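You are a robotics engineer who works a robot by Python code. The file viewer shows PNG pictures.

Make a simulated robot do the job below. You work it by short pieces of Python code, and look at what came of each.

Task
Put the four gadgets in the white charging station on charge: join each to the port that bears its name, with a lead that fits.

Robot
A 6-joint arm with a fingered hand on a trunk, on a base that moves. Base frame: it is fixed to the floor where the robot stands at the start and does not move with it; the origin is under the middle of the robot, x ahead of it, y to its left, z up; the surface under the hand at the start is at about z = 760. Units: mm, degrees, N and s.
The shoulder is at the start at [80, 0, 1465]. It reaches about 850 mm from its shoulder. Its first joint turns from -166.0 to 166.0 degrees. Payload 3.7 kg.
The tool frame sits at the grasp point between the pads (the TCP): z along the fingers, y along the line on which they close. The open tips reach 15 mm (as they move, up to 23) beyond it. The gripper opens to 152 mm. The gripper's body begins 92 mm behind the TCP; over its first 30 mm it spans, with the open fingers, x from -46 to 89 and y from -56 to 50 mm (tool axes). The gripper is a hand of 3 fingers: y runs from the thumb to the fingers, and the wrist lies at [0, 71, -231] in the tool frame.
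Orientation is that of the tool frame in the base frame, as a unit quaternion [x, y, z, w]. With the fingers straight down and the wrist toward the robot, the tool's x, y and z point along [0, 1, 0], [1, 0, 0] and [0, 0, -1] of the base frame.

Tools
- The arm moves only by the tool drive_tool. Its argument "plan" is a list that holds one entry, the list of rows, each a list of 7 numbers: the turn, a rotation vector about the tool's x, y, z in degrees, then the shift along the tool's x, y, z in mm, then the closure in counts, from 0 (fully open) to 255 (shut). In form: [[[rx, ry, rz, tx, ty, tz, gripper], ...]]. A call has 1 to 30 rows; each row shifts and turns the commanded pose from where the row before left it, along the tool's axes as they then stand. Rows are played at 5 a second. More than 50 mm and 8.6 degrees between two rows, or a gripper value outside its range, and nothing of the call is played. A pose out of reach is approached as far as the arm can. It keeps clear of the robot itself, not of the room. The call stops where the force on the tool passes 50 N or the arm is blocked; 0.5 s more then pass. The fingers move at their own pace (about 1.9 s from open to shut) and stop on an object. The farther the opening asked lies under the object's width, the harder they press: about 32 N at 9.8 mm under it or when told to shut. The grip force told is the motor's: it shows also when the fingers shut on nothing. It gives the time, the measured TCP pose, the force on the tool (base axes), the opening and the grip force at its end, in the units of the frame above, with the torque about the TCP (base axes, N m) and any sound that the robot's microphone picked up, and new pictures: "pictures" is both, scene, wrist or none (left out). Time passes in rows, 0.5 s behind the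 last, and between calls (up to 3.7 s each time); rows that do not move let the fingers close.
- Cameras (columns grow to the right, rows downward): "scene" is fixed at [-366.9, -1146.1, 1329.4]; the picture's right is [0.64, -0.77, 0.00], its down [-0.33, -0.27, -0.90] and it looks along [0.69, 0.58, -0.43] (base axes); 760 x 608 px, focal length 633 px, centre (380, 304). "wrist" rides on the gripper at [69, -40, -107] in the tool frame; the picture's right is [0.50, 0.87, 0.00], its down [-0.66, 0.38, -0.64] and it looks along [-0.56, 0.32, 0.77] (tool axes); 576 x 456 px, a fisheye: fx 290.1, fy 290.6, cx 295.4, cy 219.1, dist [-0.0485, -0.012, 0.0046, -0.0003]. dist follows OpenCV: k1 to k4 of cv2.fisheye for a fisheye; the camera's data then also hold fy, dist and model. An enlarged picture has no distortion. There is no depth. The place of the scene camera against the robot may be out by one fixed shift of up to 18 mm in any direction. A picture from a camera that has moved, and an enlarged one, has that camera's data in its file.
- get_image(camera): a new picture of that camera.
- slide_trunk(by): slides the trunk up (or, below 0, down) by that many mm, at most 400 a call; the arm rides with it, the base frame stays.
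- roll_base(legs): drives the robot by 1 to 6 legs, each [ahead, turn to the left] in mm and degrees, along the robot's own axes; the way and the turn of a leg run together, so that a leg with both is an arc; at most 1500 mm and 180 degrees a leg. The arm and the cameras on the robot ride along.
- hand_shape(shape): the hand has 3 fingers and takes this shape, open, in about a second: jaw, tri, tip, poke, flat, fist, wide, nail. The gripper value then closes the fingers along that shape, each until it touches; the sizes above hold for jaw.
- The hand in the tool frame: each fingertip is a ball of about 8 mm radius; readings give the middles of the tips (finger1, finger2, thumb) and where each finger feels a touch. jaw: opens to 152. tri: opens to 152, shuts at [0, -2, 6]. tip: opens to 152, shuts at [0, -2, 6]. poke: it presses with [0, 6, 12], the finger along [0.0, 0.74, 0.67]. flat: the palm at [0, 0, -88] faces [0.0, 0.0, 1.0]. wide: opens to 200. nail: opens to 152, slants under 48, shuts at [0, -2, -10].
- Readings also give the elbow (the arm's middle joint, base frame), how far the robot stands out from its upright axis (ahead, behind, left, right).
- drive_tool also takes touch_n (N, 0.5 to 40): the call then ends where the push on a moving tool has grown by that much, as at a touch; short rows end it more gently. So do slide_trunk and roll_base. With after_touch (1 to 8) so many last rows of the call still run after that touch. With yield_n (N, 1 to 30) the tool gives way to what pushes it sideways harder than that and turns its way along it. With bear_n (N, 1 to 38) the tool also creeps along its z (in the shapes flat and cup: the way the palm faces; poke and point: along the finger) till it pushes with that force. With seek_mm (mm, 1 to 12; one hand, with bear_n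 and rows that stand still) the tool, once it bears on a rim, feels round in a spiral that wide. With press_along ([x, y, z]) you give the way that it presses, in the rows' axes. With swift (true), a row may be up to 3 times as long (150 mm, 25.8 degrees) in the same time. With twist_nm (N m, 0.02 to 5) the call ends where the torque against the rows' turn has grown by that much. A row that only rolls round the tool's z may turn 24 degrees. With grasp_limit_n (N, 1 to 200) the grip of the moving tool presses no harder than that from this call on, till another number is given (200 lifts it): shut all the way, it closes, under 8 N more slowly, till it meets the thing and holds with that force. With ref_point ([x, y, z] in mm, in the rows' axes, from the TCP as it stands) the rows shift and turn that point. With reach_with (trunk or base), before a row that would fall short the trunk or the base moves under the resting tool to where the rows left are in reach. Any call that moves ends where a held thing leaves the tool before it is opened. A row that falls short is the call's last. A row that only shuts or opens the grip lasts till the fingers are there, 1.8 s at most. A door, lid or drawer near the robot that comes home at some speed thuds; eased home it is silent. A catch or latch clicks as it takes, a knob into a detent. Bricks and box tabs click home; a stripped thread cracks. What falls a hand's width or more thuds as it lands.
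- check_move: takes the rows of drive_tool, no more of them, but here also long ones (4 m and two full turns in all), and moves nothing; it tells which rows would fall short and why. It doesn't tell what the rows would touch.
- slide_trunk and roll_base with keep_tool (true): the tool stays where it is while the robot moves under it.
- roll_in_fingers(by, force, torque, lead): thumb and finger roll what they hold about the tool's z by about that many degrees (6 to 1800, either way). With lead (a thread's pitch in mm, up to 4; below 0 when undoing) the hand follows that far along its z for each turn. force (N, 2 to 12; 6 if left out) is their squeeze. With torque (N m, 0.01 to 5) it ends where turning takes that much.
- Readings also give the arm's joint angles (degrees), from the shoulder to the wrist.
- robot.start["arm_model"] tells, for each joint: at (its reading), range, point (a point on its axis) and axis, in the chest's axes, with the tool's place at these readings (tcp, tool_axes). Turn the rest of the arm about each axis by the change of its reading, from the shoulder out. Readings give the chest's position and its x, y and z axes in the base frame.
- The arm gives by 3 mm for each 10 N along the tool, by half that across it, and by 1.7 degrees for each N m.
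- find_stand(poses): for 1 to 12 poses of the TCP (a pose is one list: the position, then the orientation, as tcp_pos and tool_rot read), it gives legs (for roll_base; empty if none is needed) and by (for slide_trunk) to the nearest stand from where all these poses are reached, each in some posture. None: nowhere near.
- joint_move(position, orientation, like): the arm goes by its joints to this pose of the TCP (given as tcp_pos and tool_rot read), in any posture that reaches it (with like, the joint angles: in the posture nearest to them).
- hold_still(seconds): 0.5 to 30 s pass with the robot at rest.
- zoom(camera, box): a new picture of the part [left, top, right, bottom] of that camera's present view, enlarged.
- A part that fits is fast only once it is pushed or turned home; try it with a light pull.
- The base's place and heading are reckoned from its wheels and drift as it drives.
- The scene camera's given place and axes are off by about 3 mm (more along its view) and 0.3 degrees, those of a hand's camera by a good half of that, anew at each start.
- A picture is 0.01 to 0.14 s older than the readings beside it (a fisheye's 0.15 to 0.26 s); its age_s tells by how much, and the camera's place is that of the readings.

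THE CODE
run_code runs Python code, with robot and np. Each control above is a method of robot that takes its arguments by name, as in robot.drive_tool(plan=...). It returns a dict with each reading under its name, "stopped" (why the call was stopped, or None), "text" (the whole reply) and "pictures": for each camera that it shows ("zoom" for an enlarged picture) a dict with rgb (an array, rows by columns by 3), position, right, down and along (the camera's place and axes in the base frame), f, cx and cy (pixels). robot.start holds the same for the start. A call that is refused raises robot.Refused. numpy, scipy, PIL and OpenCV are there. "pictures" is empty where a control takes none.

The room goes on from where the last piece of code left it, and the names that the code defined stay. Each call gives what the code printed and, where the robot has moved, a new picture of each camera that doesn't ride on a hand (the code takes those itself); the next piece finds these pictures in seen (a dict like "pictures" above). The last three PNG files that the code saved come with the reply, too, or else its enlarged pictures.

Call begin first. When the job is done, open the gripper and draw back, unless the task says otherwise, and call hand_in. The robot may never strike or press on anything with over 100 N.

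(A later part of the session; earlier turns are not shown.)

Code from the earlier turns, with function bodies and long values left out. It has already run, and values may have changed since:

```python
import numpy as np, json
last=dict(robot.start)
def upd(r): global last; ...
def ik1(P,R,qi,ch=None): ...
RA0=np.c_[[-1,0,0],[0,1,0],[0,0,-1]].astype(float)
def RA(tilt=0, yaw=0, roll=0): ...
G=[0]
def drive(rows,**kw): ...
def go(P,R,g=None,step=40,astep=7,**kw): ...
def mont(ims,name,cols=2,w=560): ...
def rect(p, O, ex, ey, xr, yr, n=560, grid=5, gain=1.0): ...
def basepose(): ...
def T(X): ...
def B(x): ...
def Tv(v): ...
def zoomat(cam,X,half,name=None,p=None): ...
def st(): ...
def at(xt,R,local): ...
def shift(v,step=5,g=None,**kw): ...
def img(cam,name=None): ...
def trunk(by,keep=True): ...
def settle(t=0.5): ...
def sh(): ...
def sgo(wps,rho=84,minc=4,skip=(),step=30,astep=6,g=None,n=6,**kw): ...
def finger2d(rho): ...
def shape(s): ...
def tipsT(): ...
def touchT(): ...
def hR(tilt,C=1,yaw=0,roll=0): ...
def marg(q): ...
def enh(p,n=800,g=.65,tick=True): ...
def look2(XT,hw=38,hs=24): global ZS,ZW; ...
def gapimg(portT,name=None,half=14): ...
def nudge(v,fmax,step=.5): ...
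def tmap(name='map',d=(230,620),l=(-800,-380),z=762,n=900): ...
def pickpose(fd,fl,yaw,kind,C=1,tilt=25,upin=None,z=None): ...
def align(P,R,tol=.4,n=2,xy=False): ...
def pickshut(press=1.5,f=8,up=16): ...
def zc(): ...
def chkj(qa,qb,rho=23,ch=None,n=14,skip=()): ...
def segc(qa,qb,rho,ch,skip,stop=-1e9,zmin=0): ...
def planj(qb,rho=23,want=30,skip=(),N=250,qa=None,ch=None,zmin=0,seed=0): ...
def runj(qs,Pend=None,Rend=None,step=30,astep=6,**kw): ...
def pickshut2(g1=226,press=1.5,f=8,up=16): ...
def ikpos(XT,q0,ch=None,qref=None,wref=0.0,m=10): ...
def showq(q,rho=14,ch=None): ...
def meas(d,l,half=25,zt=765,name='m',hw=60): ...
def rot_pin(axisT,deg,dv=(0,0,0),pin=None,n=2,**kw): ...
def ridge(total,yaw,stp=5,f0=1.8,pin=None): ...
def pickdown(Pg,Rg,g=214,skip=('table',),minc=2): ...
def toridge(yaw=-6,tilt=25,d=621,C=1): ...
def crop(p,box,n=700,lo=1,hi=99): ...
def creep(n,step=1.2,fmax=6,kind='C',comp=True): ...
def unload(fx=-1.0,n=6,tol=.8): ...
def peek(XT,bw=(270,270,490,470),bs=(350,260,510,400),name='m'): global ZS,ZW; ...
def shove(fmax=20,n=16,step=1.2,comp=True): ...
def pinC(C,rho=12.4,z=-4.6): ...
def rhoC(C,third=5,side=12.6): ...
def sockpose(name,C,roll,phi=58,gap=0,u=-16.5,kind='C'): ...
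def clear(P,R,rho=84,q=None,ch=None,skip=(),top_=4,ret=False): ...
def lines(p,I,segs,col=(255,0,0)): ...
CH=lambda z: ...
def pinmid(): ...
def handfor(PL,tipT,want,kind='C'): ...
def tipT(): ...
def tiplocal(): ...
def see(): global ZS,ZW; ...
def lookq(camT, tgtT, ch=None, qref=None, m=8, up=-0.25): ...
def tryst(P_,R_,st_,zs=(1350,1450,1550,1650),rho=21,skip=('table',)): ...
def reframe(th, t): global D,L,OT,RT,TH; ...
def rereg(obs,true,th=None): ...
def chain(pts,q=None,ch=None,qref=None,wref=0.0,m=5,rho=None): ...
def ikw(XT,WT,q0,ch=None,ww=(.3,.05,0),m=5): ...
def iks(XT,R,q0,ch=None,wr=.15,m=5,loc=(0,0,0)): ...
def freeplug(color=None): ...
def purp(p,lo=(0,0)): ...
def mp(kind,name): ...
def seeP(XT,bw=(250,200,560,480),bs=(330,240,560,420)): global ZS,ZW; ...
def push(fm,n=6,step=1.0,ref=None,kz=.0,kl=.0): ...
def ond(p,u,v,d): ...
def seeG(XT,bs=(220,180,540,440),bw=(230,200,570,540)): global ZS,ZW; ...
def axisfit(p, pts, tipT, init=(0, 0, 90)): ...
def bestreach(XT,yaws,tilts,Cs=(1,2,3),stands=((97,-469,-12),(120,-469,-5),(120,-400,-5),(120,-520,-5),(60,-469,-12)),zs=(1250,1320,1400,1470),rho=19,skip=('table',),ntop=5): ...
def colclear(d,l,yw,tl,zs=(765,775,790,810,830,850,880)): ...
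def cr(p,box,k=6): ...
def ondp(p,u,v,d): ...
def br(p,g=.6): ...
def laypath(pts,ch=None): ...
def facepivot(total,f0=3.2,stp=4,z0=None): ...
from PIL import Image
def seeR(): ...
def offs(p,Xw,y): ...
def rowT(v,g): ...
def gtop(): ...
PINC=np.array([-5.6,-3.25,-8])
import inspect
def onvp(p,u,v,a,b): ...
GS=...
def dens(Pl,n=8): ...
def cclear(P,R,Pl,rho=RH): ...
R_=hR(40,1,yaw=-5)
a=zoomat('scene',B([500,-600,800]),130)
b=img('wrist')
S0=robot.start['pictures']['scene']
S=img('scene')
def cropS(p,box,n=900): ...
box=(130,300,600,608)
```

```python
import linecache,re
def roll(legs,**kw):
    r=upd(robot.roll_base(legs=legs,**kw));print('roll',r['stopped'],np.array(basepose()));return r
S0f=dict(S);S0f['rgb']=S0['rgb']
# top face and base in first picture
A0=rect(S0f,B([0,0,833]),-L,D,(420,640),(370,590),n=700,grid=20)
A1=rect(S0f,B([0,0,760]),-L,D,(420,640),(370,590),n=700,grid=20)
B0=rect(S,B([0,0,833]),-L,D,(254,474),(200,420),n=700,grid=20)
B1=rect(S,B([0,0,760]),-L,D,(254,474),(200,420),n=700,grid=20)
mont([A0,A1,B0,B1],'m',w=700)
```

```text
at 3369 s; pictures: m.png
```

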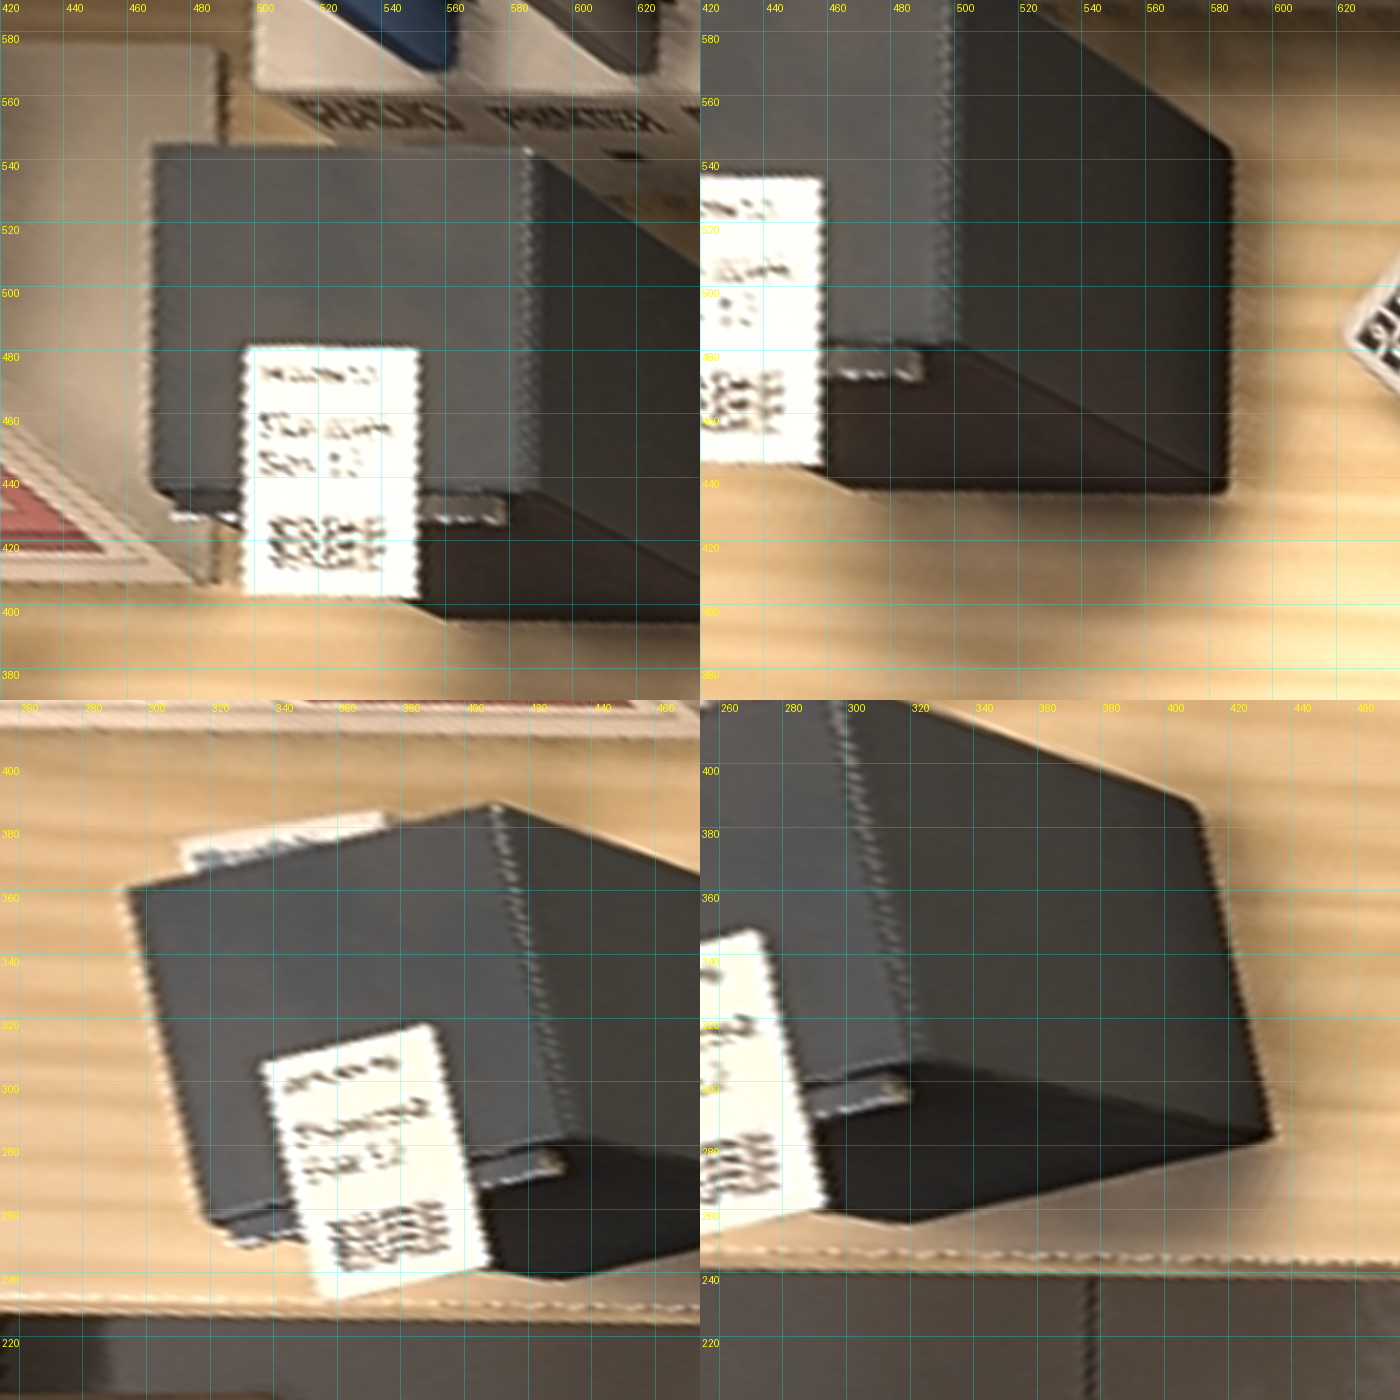

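```python
items=sorted([(int(kx[4:]),''.join(vx[2])) for kx,vx in linecache.cache.items() if re.fullmatch(r'code\d+',kx) and len(vx)>2])
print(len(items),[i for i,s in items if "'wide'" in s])
idx=[i for i,s in items if "'wide'" in s]
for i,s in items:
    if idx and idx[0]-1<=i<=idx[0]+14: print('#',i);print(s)
print(RA0,Tv(RA(0,yaw=-30.7)[:,0]),Tv(RA(0,yaw=-30.7)[:,1]))
```

```text
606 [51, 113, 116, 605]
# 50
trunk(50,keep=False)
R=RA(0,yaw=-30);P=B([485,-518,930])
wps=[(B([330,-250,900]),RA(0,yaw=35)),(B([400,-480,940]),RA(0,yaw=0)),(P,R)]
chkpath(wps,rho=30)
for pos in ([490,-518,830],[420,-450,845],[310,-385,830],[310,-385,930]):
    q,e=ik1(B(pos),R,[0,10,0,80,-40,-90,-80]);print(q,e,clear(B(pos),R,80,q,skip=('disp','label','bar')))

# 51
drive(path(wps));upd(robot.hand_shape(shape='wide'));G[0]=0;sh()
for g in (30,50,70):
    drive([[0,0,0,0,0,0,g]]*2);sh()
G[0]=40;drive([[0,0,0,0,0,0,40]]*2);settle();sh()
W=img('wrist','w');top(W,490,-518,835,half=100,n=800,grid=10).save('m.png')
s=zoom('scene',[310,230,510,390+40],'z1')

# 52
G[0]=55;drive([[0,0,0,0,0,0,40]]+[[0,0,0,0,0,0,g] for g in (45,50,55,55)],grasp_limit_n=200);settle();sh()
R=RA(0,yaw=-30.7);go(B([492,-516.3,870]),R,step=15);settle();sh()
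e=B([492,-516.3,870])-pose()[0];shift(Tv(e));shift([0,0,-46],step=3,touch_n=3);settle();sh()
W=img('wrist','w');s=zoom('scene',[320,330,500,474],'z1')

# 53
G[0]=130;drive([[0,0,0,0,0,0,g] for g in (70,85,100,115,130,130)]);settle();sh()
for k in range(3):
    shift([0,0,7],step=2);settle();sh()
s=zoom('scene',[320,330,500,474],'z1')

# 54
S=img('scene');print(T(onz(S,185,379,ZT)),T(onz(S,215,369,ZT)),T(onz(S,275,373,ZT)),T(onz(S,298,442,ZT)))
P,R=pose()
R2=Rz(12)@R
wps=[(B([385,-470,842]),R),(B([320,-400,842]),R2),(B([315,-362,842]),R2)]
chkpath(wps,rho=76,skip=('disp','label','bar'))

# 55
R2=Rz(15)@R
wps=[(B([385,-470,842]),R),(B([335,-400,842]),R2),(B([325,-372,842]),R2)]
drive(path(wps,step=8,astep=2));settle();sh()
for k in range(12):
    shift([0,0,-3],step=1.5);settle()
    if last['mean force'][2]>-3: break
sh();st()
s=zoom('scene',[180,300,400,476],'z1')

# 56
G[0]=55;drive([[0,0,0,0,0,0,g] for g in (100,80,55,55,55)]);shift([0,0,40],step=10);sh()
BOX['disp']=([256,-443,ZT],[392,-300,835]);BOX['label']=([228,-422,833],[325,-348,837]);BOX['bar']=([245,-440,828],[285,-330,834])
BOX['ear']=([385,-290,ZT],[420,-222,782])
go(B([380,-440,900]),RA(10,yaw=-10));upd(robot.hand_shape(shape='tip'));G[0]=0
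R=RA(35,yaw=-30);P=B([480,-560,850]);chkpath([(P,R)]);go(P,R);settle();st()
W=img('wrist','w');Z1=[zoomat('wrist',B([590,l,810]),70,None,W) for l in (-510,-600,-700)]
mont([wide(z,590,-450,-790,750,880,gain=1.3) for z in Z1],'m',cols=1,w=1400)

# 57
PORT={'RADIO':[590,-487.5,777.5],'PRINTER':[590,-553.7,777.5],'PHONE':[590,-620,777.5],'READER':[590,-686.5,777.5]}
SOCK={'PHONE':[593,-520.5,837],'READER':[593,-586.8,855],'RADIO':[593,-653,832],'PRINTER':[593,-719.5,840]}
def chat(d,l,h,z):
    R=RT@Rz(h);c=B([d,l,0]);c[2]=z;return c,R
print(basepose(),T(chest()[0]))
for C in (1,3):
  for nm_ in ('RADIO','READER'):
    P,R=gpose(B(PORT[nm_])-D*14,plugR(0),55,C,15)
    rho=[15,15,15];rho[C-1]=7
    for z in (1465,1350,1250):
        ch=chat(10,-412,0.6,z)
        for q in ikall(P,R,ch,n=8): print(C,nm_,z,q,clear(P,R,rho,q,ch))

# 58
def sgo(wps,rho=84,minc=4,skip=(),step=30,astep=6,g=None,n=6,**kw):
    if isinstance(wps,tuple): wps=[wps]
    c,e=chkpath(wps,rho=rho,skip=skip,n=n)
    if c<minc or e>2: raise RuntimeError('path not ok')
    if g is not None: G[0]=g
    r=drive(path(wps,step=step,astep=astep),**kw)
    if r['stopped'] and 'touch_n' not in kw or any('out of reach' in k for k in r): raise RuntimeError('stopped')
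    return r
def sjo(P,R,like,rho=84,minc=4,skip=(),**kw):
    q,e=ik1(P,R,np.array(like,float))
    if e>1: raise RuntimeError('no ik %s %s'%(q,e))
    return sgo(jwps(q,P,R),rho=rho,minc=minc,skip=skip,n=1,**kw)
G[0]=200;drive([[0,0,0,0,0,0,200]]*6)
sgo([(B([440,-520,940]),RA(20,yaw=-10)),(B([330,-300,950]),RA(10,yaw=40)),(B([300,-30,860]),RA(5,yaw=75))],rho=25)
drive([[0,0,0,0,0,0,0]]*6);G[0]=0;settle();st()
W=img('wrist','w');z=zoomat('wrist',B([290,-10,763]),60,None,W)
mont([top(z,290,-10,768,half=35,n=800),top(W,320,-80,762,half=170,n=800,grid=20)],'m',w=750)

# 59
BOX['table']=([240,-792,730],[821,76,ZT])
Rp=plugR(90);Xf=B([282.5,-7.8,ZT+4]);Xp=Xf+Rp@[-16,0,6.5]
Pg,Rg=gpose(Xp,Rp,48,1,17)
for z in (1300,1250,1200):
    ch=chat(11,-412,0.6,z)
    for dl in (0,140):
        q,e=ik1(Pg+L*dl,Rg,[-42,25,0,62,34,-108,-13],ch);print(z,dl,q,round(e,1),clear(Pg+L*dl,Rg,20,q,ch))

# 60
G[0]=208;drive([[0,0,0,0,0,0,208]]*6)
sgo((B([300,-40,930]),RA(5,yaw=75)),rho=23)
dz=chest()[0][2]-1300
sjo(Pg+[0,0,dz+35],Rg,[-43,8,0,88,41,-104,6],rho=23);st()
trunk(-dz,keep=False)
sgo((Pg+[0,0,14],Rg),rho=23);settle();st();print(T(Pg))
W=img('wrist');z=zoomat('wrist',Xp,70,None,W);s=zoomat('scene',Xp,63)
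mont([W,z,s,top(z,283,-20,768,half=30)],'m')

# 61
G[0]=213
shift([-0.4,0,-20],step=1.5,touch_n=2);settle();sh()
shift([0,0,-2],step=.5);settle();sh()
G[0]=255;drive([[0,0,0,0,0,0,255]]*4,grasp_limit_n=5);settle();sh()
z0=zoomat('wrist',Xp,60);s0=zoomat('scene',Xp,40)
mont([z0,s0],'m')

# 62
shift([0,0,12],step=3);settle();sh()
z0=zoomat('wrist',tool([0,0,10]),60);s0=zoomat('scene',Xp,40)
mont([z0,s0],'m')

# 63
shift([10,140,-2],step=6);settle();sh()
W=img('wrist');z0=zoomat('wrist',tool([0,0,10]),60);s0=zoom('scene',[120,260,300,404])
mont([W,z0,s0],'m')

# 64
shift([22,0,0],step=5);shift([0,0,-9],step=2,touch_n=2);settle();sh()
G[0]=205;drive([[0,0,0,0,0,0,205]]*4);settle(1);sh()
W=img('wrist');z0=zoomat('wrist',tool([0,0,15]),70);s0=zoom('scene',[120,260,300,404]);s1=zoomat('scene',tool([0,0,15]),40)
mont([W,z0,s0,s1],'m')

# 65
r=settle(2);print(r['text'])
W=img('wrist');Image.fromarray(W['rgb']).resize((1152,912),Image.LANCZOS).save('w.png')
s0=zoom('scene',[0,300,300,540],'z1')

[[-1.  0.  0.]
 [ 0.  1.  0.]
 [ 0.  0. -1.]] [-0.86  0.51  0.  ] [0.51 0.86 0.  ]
at 3369 s; pictures: none, as the robot has not moved
```

```python
qn=np.array(last['joint angles'])
for pos,yw in (([324,-367.3,900],12.7),([324,-367.3,823],12.7),([345,-470,835],0),([400,-480,825],-8),([461,-503,823],-8),([461,-503,900],-8)):
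    R_=hR(0,1,yaw=yw);q,e=ik1(B(pos),R_,qn);print(pos,q.round(),round(e,1),round(marg(q)),clear(B(pos),R_,85,q,skip=('disp','label','bar','disp2'),top_=3),cclear(B(pos),R_,GS,85)[:2])
print(finger2d(85),finger2d(68))
```

```text
[324, -367.3, 900] [ -24.   -7.    0.  104.   38. -115.   71.] 1.7 0 [(90.7, 'sign', 'f1.0.0.0'), (97.5, 'gusset2', 'f1.0.0.0'), (110.8, 'gusset', 'f1.0.0.0')] (np.float64(197.5), 'f2.0.0.0')
[324, -367.3, 823] [ -24.   -5.    0.   86.   34. -102.   60.] 0.0 13 [(48.5, 'table', 'f1.0.0.0'), (53.0, 'sign', 'f1.0.0.0'), (57.4, 'foot', 'f1.0.0.0')] (np.float64(175.9), 'f2.0.0.0')
[345, -470, 835] [   0.   -4.    0.   87.   30. -110.   52.] 0.0 5 [(60.5, 'table', 'f1.0.0.0'), (82.7, 'sign', 'f1.0.0.0'), (95.0, 'foot', 'f1.0.0.0')] (np.float64(102.6), 'f2.0.0.0')
[400, -480, 825] [   1.    5.    0.   75.   33. -103.   56.] 0.0 12 [(50.5, 'table', 'f1.0.0.0'), (65.1, 'sign', 'cam'), (75.9, 'pA', 'f1.0.0.0')] (np.float64(68.9), 'f2.0.0.0')
[461, -503, 823] [  2.  18.   0.  56.  32. -99.  52.] 0.0 16 [(15.5, 'pP2', 'f1.0.0.3'), (32.8, 'sign', 'cam'), (34.1, 'pA', 'f1.0.0.0')] (np.float64(28.0), 'f2.0.0.0')
[461, -503, 900] [   2.   14.    0.   79.   35. -115.   63.] 0.9 0 [(42.4, 'gPHONE', 'f1.0.0.0'), (46.6, 'pP2', 'f1.0.0.0'), (59.4, 'sign', 'cam')] (np.float64(72.5), 'f2.0.0.0')
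[[ 85.   6.]
 [ 76. -16.]
 [ 64. -49.]
 [ 40. -92.]] [[ 68.     6.  ]
 [ 65.6  -15.05]
 [ 60.45 -47.82]
 [ 40.   -92.  ]]
at 3369 s; pictures: none, as the robot has not moved
```

```python
sgo([(B([400,-470,900]),hR(12,1,yaw=0)),(B([330,-385,885]),hR(3,1,yaw=10))],rho=21,step=20,astep=4);settle();st()
shape('wide');G[0]=55;drive([[0,0,0,0,0,0,g] for g in (20,40,55,55,55)],grasp_limit_n=200);settle();sh()
R_=hR(0,1,yaw=12.7);go(B([324,-367.3,872]),R_,step=8,astep=2);align(B([324,-367.3,872]),R_);sh();st()
W=img('wrist');a=rect(W,B([0,0,833]),-L,D,(267,467),(224,424),n=700,grid=20)
mont([a,W],'m',w=700);print(tipsT())
```

```text
worst ((48.9, 'label', 'f3.0.0.0'), array([ 330., -385.,  885.])) ikerr 0.0 q [ -19.53   -8.5     0.    103.49   35.89 -111.77   65.31]
T [ 329.52 -386.51  885.3 ] zdir [ 0.05  0.01 -1.  ] ydir [ 0.65 -0.76  0.03] F [-0.06  0.08 -0.6 ] w 21.4 gf 0.1 q [-19.3, -8.6, 0.0, 103.6, 35.8, -112.0, 65.0]
T [ 329.53 -385.29  884.4 ] F [-0.24  0.43  0.16] w 154.5 gf 0.1 tips [[75.0, 43.5, 5.3], [-75.1, 43.4, 5.6], [0.2, -87.7, 5.3]] touch None
T [ 322.08 -366.15  872.  ] F [ 0.17  0.41 -0.04] w 154.5 gf 0.1 tips [[75.0, 43.5, 5.3], [-75.1, 43.4, 5.6], [0.2, -87.7, 5.3]] touch None
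T [ 322.08 -366.15  872.  ] zdir [ 0. -0. -1.] ydir [ 0.68 -0.73  0.  ] F [ 0.8   0.07 -0.2 ] w 154.5 gf 0.1 q [-24.3, -6.6, 0.0, 98.6, 36.2, -110.5, 66.8]
[[ 406.65 -346.99  866.93]
 [ 296.59 -449.06  866.35]
 [ 262.56 -301.75  866.51]]
at 3379 s; pictures: scene, m.png
```

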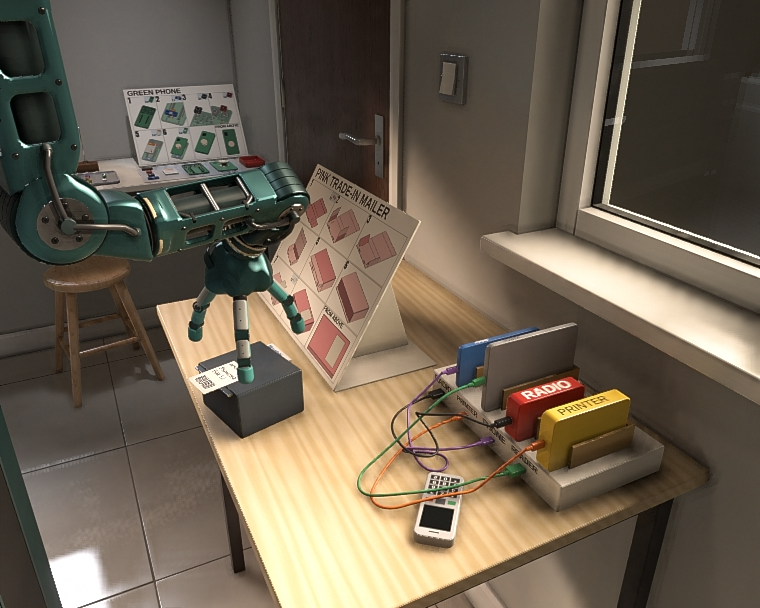

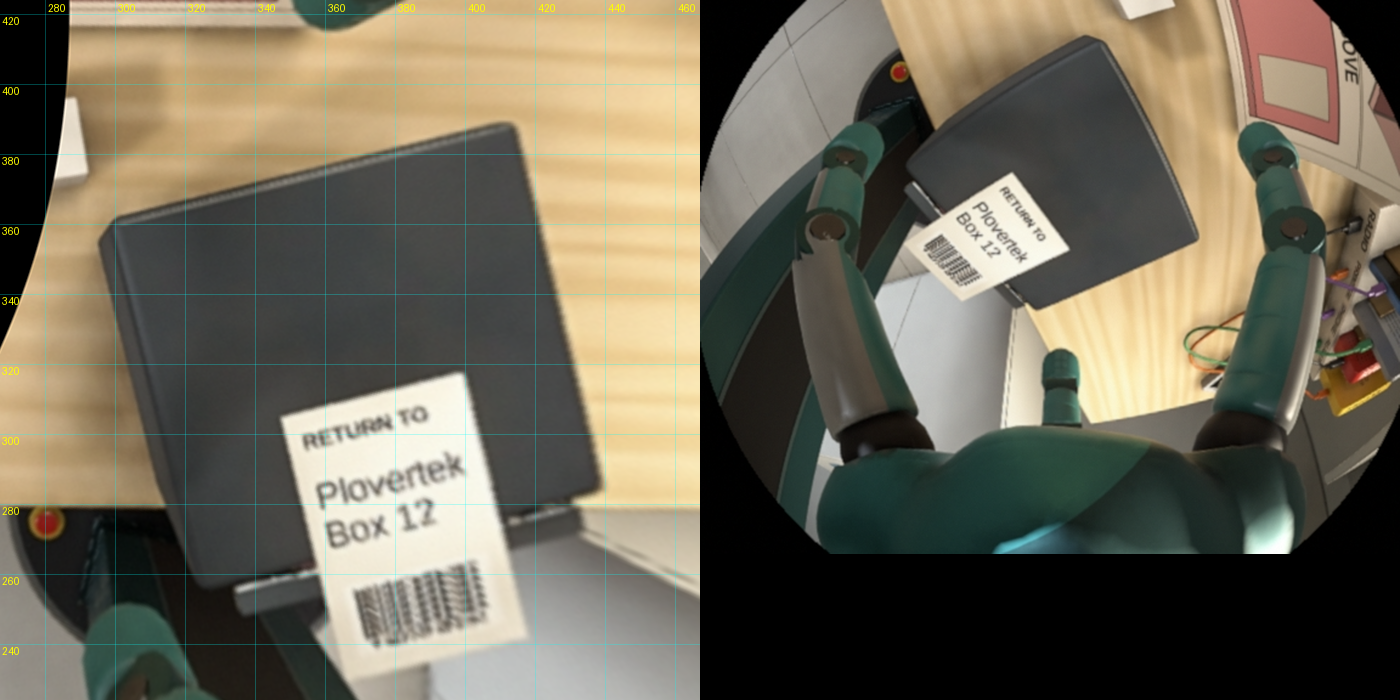

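```python
R_=hR(0,1,yaw=13.3);go(B([323,-369,850]),R_,step=5,astep=2);align(B([323,-369,850]),R_)
shift([0,0,-27],step=3,touch_n=3);align(B([323,-369,823]),R_,xy=True);sh()
G[0]=130;drive([[0,0,0,0,0,0,g] for g in (70,85,100,115,130,130)],grasp_limit_n=200);settle();sh();print(touchT())
for kk in range(3):
    shift([0,0,4],step=2);settle();sh()
a=zoomat('scene',B([323,-369,800]),75);b=img('wrist');mont([a,b],'m',w=700)
```

```text
T [ 323.7 -369.4  822.4] F [-0.22 -0.09  0.13] w 154.5 gf 0.0 tips [[75.0, 43.5, 5.3], [-75.1, 43.4, 5.6], [0.2, -87.7, 5.3]] touch None
T [ 323.51 -369.29  822.7 ] F [-0.99  0.41  0.85] w 133.3 gf 31.8 tips [[51.3, 30.0, 10.2], [-66.3, 38.7, 6.7], [0.8, -75.6, 7.3]] touch [[46.9, 26.9, 10.3], [-62.6, 35.0, 4.4], [-2.8, -69.6, -3.4]]
[array([ 376.09, -356.57,  812.54]), array([ 302.15, -437.75,  818.26]), array([ 273.6 , -320.69,  825.95])]
T [ 322.97 -368.69  823.8 ] F [-0.25 -0.21 -8.83] w 133.4 gf 31.3 tips [[51.3, 30.0, 10.2], [-66.3, 38.7, 6.7], [0.8, -75.6, 7.3]] touch [[46.5, 26.4, 10.3], [-63.2, 34.1, 4.8], [-2.9, -70.1, -4.1]]
T [ 323.98 -369.09  825.7 ] F [ -0.23  -0.56 -20.78] w 133.4 gf 31.9 tips [[51.1, 29.0, 9.3], [-66.3, 38.7, 6.7], [0.8, -75.6, 7.3]] touch [[47.8, 27.3, 10.4], [-63.1, 33.8, 4.6], [-2.4, -70.2, -3.5]]
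T [ 322.13 -368.17  828.1 ] F [  0.2    0.09 -21.3 ] w 133.4 gf 32.2 tips [[51.1, 29.0, 9.3], [-66.3, 38.7, 6.7], [0.8, -75.6, 7.3]] touch [[47.0, 27.2, 9.7], [-62.7, 34.2, 4.3], [-2.8, -70.2, -4.8]]
at 3395 s; pictures: scene, m.png
```

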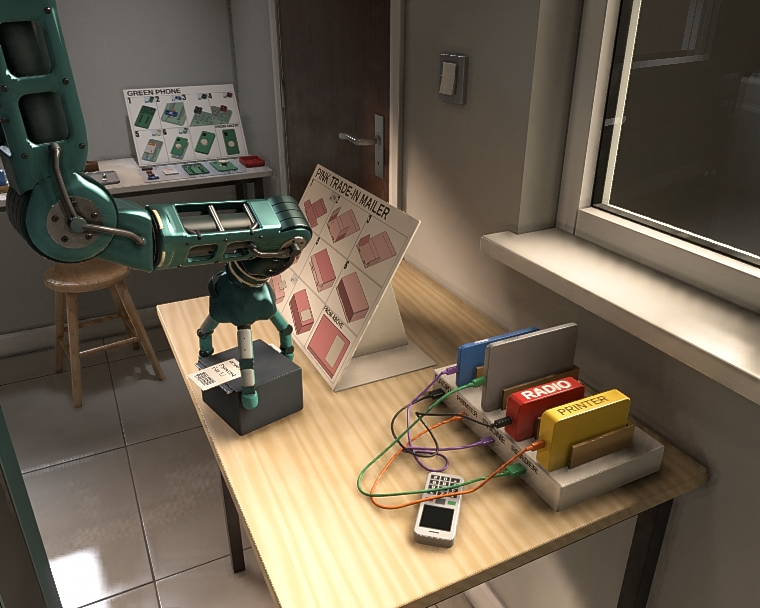

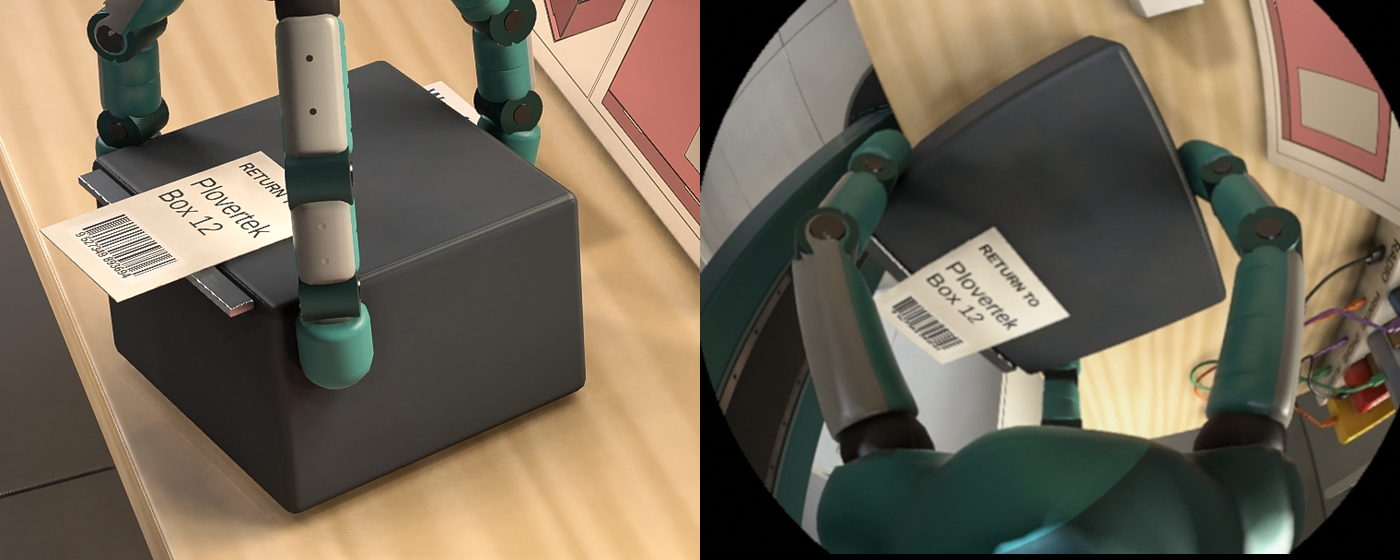

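```python
shift([0,0,4],step=2)
wps=[(B([328,-420,832]),hR(0,1,yaw=6)),(B([350,-465,832]),hR(0,1,yaw=-3)),(B([388,-482,832]),hR(0,1,yaw=-8))]
sgo(wps,rho=76,step=6,astep=1.5,skip=('disp','label','bar','disp2'));settle();sh();print(touchT())
a=zoomat('scene',B([460,-540,800]),95);b=img('wrist');mont([a,b],'m',w=750)
```

```text
worst ((57.5, 'table', 'f1.0.0.0'), array([ 328., -420.,  832.])) ikerr 0.0 q [   2.17    2.77    0.     79.59   32.72 -105.84   56.33]
T [ 388.19 -480.52  833.5 ] F [ -0.27  -0.11 -21.88] w 133.1 gf 31.7 tips [[51.1, 29.0, 9.3], [-66.3, 38.7, 6.7], [0.8, -75.6, 7.3]] touch [[46.1, 27.6, 9.7], [-63.1, 33.6, 4.1], [-2.9, -69.6, -3.6]]
[array([ 441.28, -488.73,  823.74]), array([ 342.37, -535.38,  829.35]), array([ 359.32, -417.13,  837.24])]
at 3402 s; pictures: scene, m.png
```

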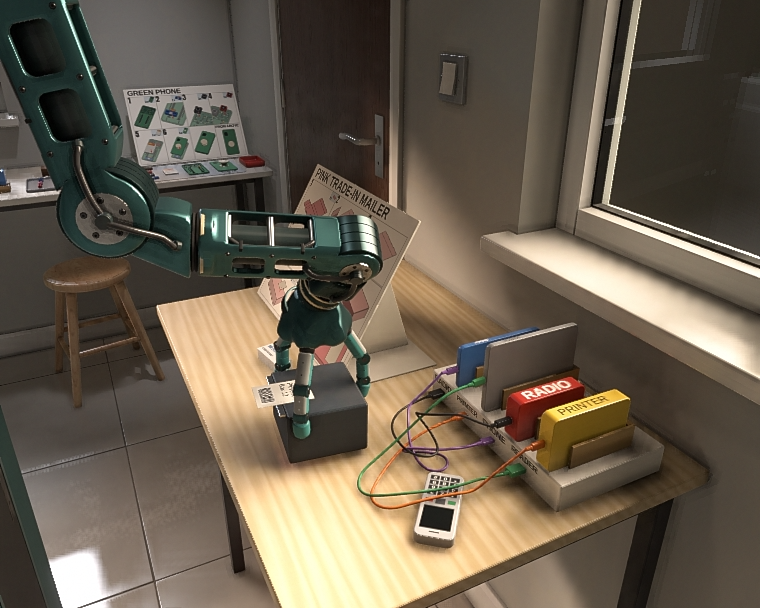

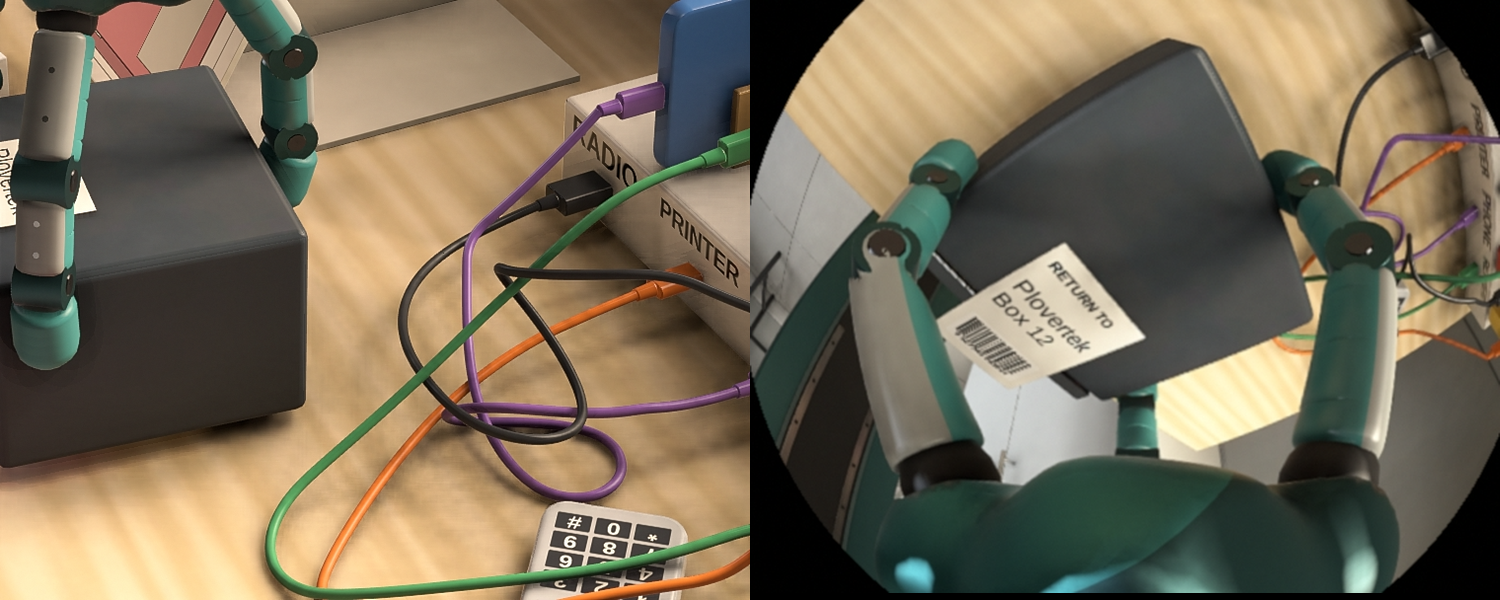

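```python
for kk in range(12):
    shift([0,0,-1.5],step=1);settle()
    if last['mean force'][2]>-17.5: break
sh()
def slide(v,n):
    for i in range(n):
        F=Tv(last['mean force']);dz=np.clip((F[2]+16)*.15,-.6,.6)*(abs(F[2]+16)>1.5)
        shift([v[0]/n,v[1]/n,dz],step=2);settle();print(T(last['tcp_pos']),Tv(last['mean force']))
slide([42,-8],5)
a=zoomat('scene',B([490,-550,800]),95);b=img('wrist');mont([a,b],'m',w=750)
```

```text
T [ 387.38 -480.22  825.4 ] F [ -2.29   0.66 -17.4 ] w 133.0 gf 31.7 tips [[51.1, 29.0, 9.3], [-66.3, 38.7, 6.7], [0.8, -75.6, 7.3]] touch [[46.0, 27.3, 10.2], [-63.2, 34.1, 4.4], [-3.8, -70.1, -5.5]]
[ 395.3  -482.91  825.1 ] [ -2.22   1.34 -16.12]
[ 403.45 -482.41  826.  ] [ -3.16   1.32 -15.68]
[ 412.01 -485.5   826.8 ] [ -2.31   1.93 -15.41]
[ 418.25 -485.94  826.3 ] [ -4.38   2.52 -13.11]
[ 427.14 -486.87  827.1 ] [ -4.04   1.8  -12.06]
at 3419 s; pictures: scene, m.png
```

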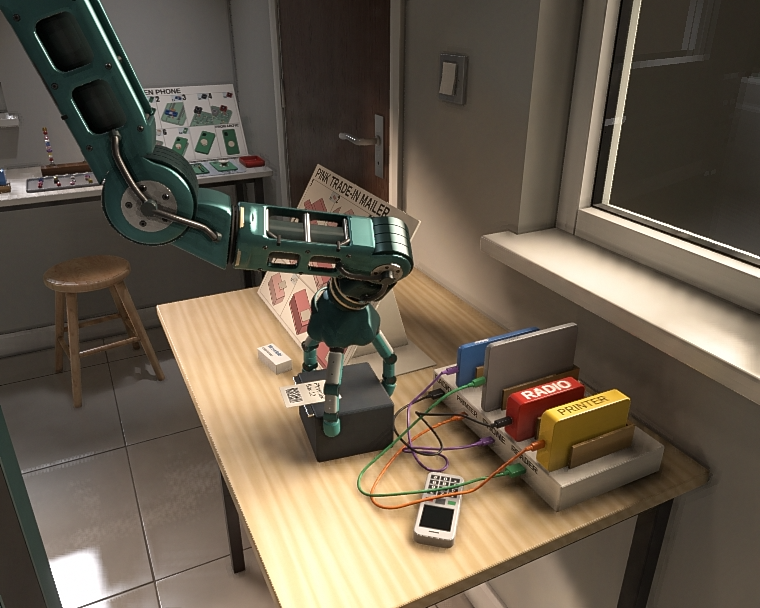

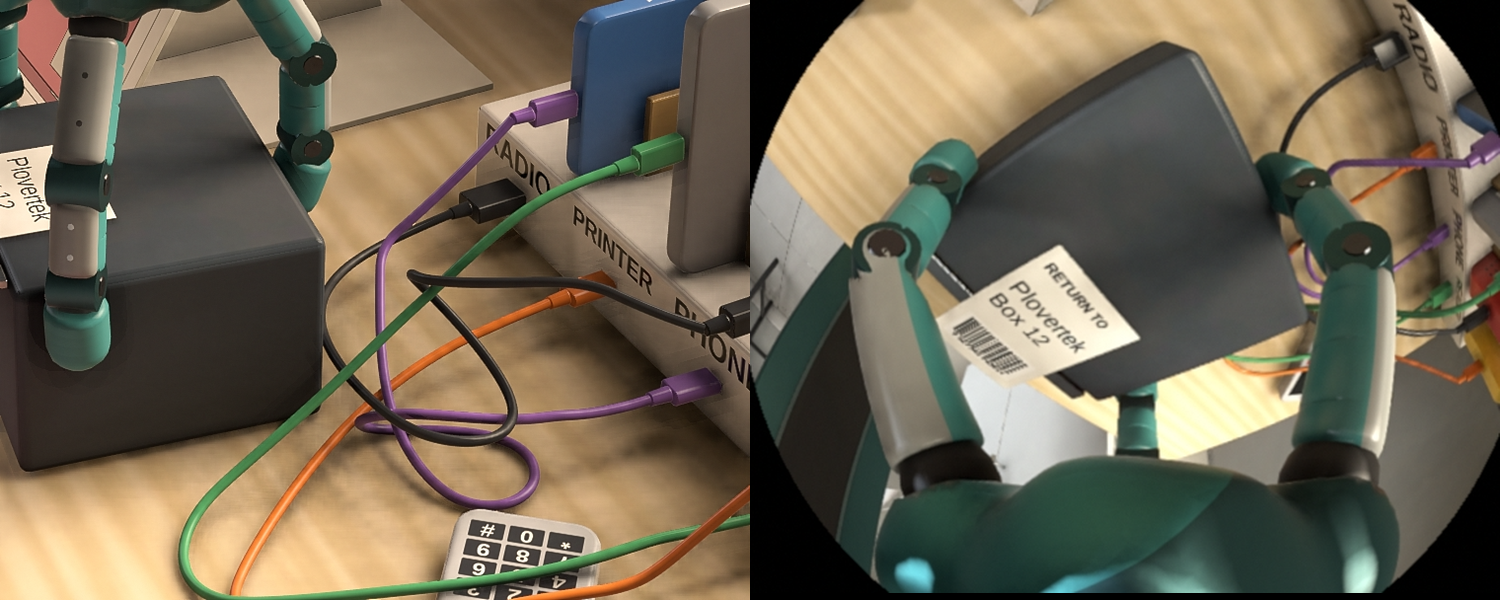

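```python
for kk in range(12):
    shift([-.3,0,-1.2],step=1);settle()
    if last['mean force'][2]>-2: break
sh()
drive([[0,0,0,0,0,0,g] for g in (110,90,75,70,70)]);G[0]=70;settle();sh()
W=img('wrist');a=rect(W,B([0,0,833]),-L,D,(387,587),(330,530),n=750,grid=20)
b=zoomat('scene',B([490,-550,800]),95);mont([b,a],'m',w=750)
```

```text
T [ 427.52 -487.95  824.8 ] F [ 1.31  1.38 -0.33] w 131.3 gf 32.3 tips [[48.5, 27.4, 9.9], [-66.3, 38.7, 6.7], [0.8, -75.6, 7.3]] touch [[44.4, 26.0, 9.4], [-63.7, 34.3, 6.5], [-2.8, -69.9, -4.5]]
T [ 424.31 -488.58  827.4 ] F [-0.07 -0.02 -0.13] w 145.3 gf 0.1 tips [[70.1, 40.4, 7.2], [-69.8, 40.5, 5.9], [-0.9, -80.5, 5.9]] touch None
at 3430 s; pictures: scene, m.png
```

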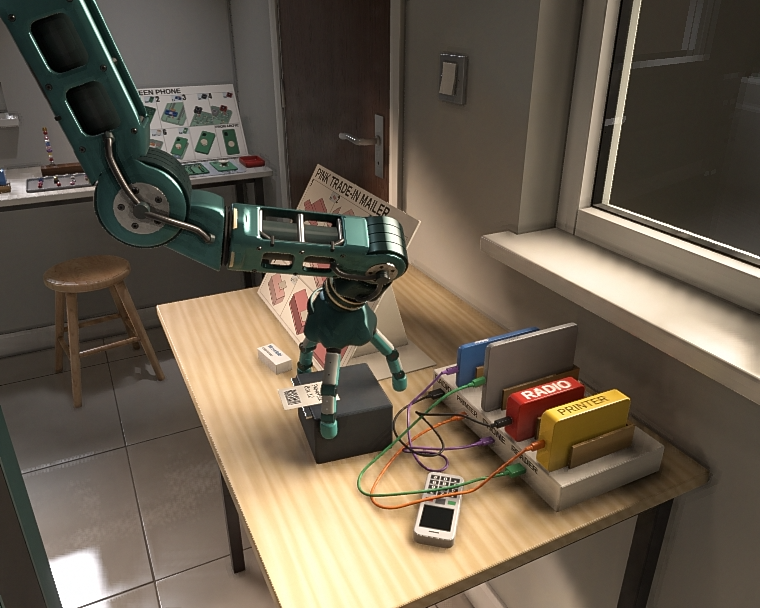

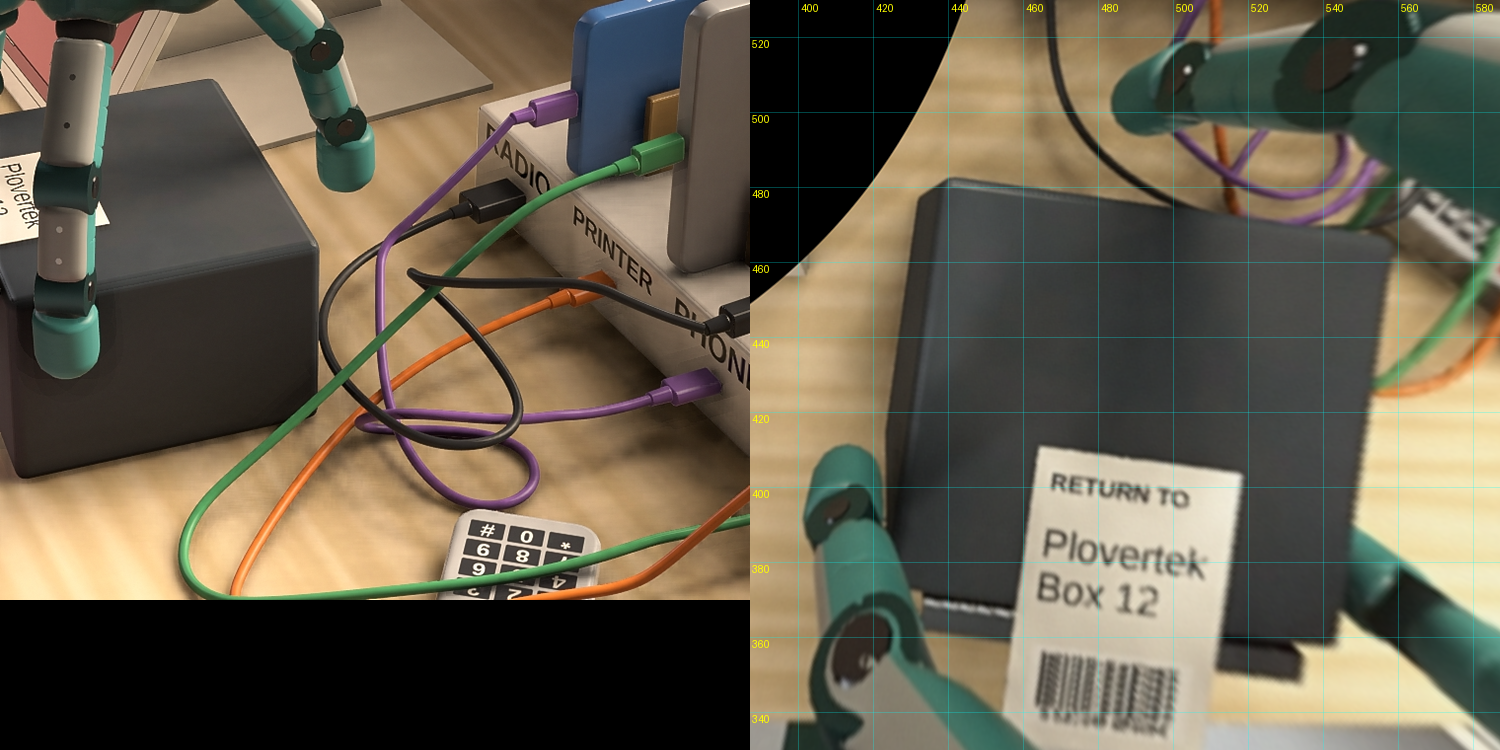

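```python
R_=hR(0,1,yaw=-7.7);go(B([421,-491.3,822]),R_,step=3,astep=1.5);align(B([421,-491.3,822]),R_)
G[0]=130;drive([[0,0,0,0,0,0,g] for g in (85,100,115,130,130)],grasp_limit_n=200);settle();sh()
def slide(v,n,f=-4):
    for i in range(n):
        F=Tv(last['mean force']);dz=np.clip((F[2]-f)*.2,-.8,.8)*(abs(F[2]-f)>1.5)
        shift([v[0]/n,v[1]/n,dz],step=1.5);settle();print(T(last['tcp_pos']),Tv(last['mean force']))
slide([24,-7],4)
a=zoomat('scene',B([510,-560,800]),95);b=img('wrist');mont([a,b],'m',w=750)
```

```text
T [ 419.93 -490.5   821.8 ] F [1.3  4.75 1.25] w 132.3 gf 31.7 tips [[52.1, 29.8, 9.7], [-62.6, 35.8, 6.2], [0.3, -78.0, 5.6]] touch [[48.2, 28.3, 9.6], [-59.5, 32.3, 7.6], [-3.2, -72.6, -7.2]]
[ 420.34 -490.57  821.8 ] [-7.16  6.32  2.25]
[ 424.75 -492.4   821.6 ] [-11.33   5.82   0.88]
[ 431.89 -495.01  822.8 ] [-9.26  4.61 -2.3 ]
[ 436.58 -497.25  822.1 ] [-11.6    4.45  -1.64]
at 3445 s; pictures: scene, m.png
```

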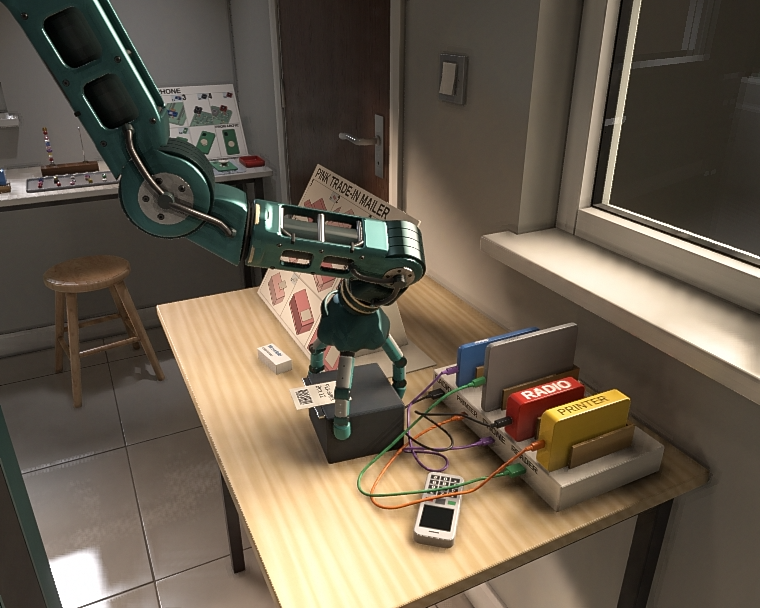

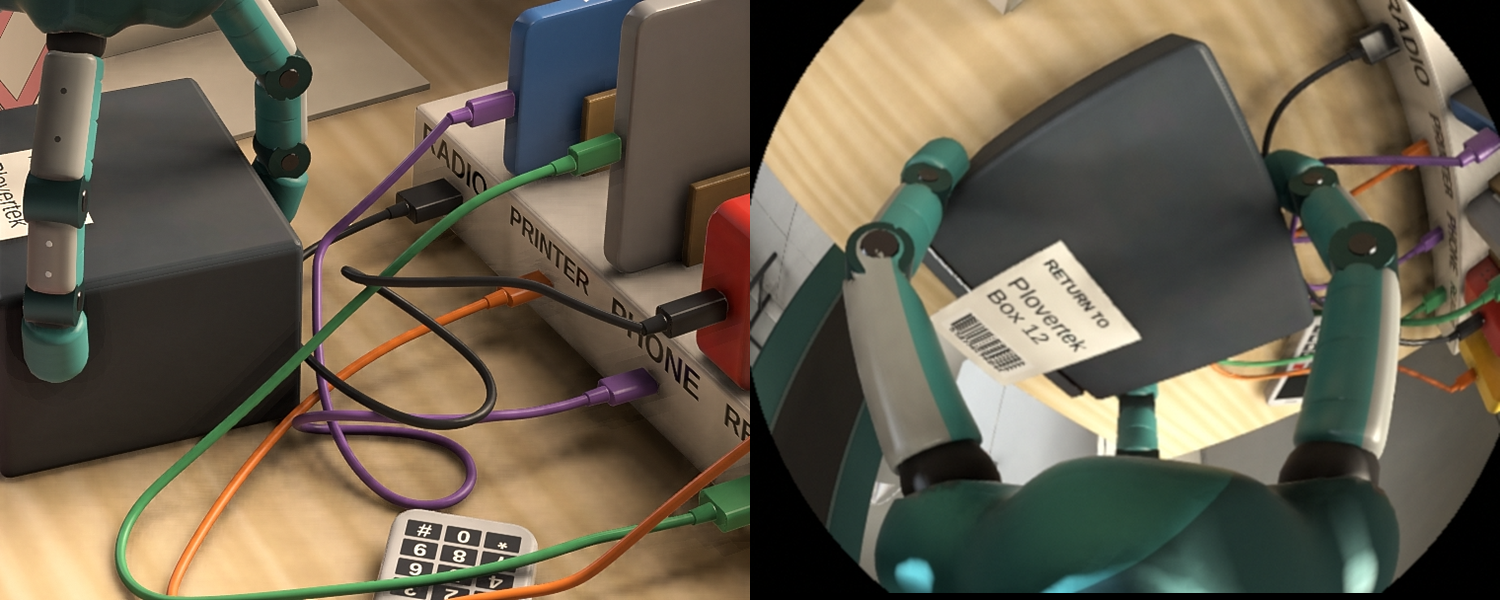

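```python
slide([12,-3.5],3,f=-8)
a=zoomat('scene',B([510,-560,800]),95)
slide([10,-3],3,f=-8)
b=zoomat('scene',B([510,-560,800]),95);W=img('wrist');c=rect(W,B([0,0,833]),-L,D,(400,600),(360,560),n=750,grid=20);mont([a,b,W,c],'m',w=700)
```

```text
[ 440.59 -498.14  823.9 ] [-8.72  5.64 -4.76]
[ 445.31 -500.59  822.4 ] [-8.92  2.67 -6.94]
[ 450.61 -500.71  821.8 ] [-8.13  3.39 -7.02]
[ 452.71 -502.18  823.3 ] [-9.55  3.75 -5.7 ]
[ 457.5 -503.5  823.4] [-8.51  3.57 -6.78]
[ 459.37 -503.92  823.4 ] [-10.31   4.2   -5.69]
at 3455 s; pictures: scene, m.png
```

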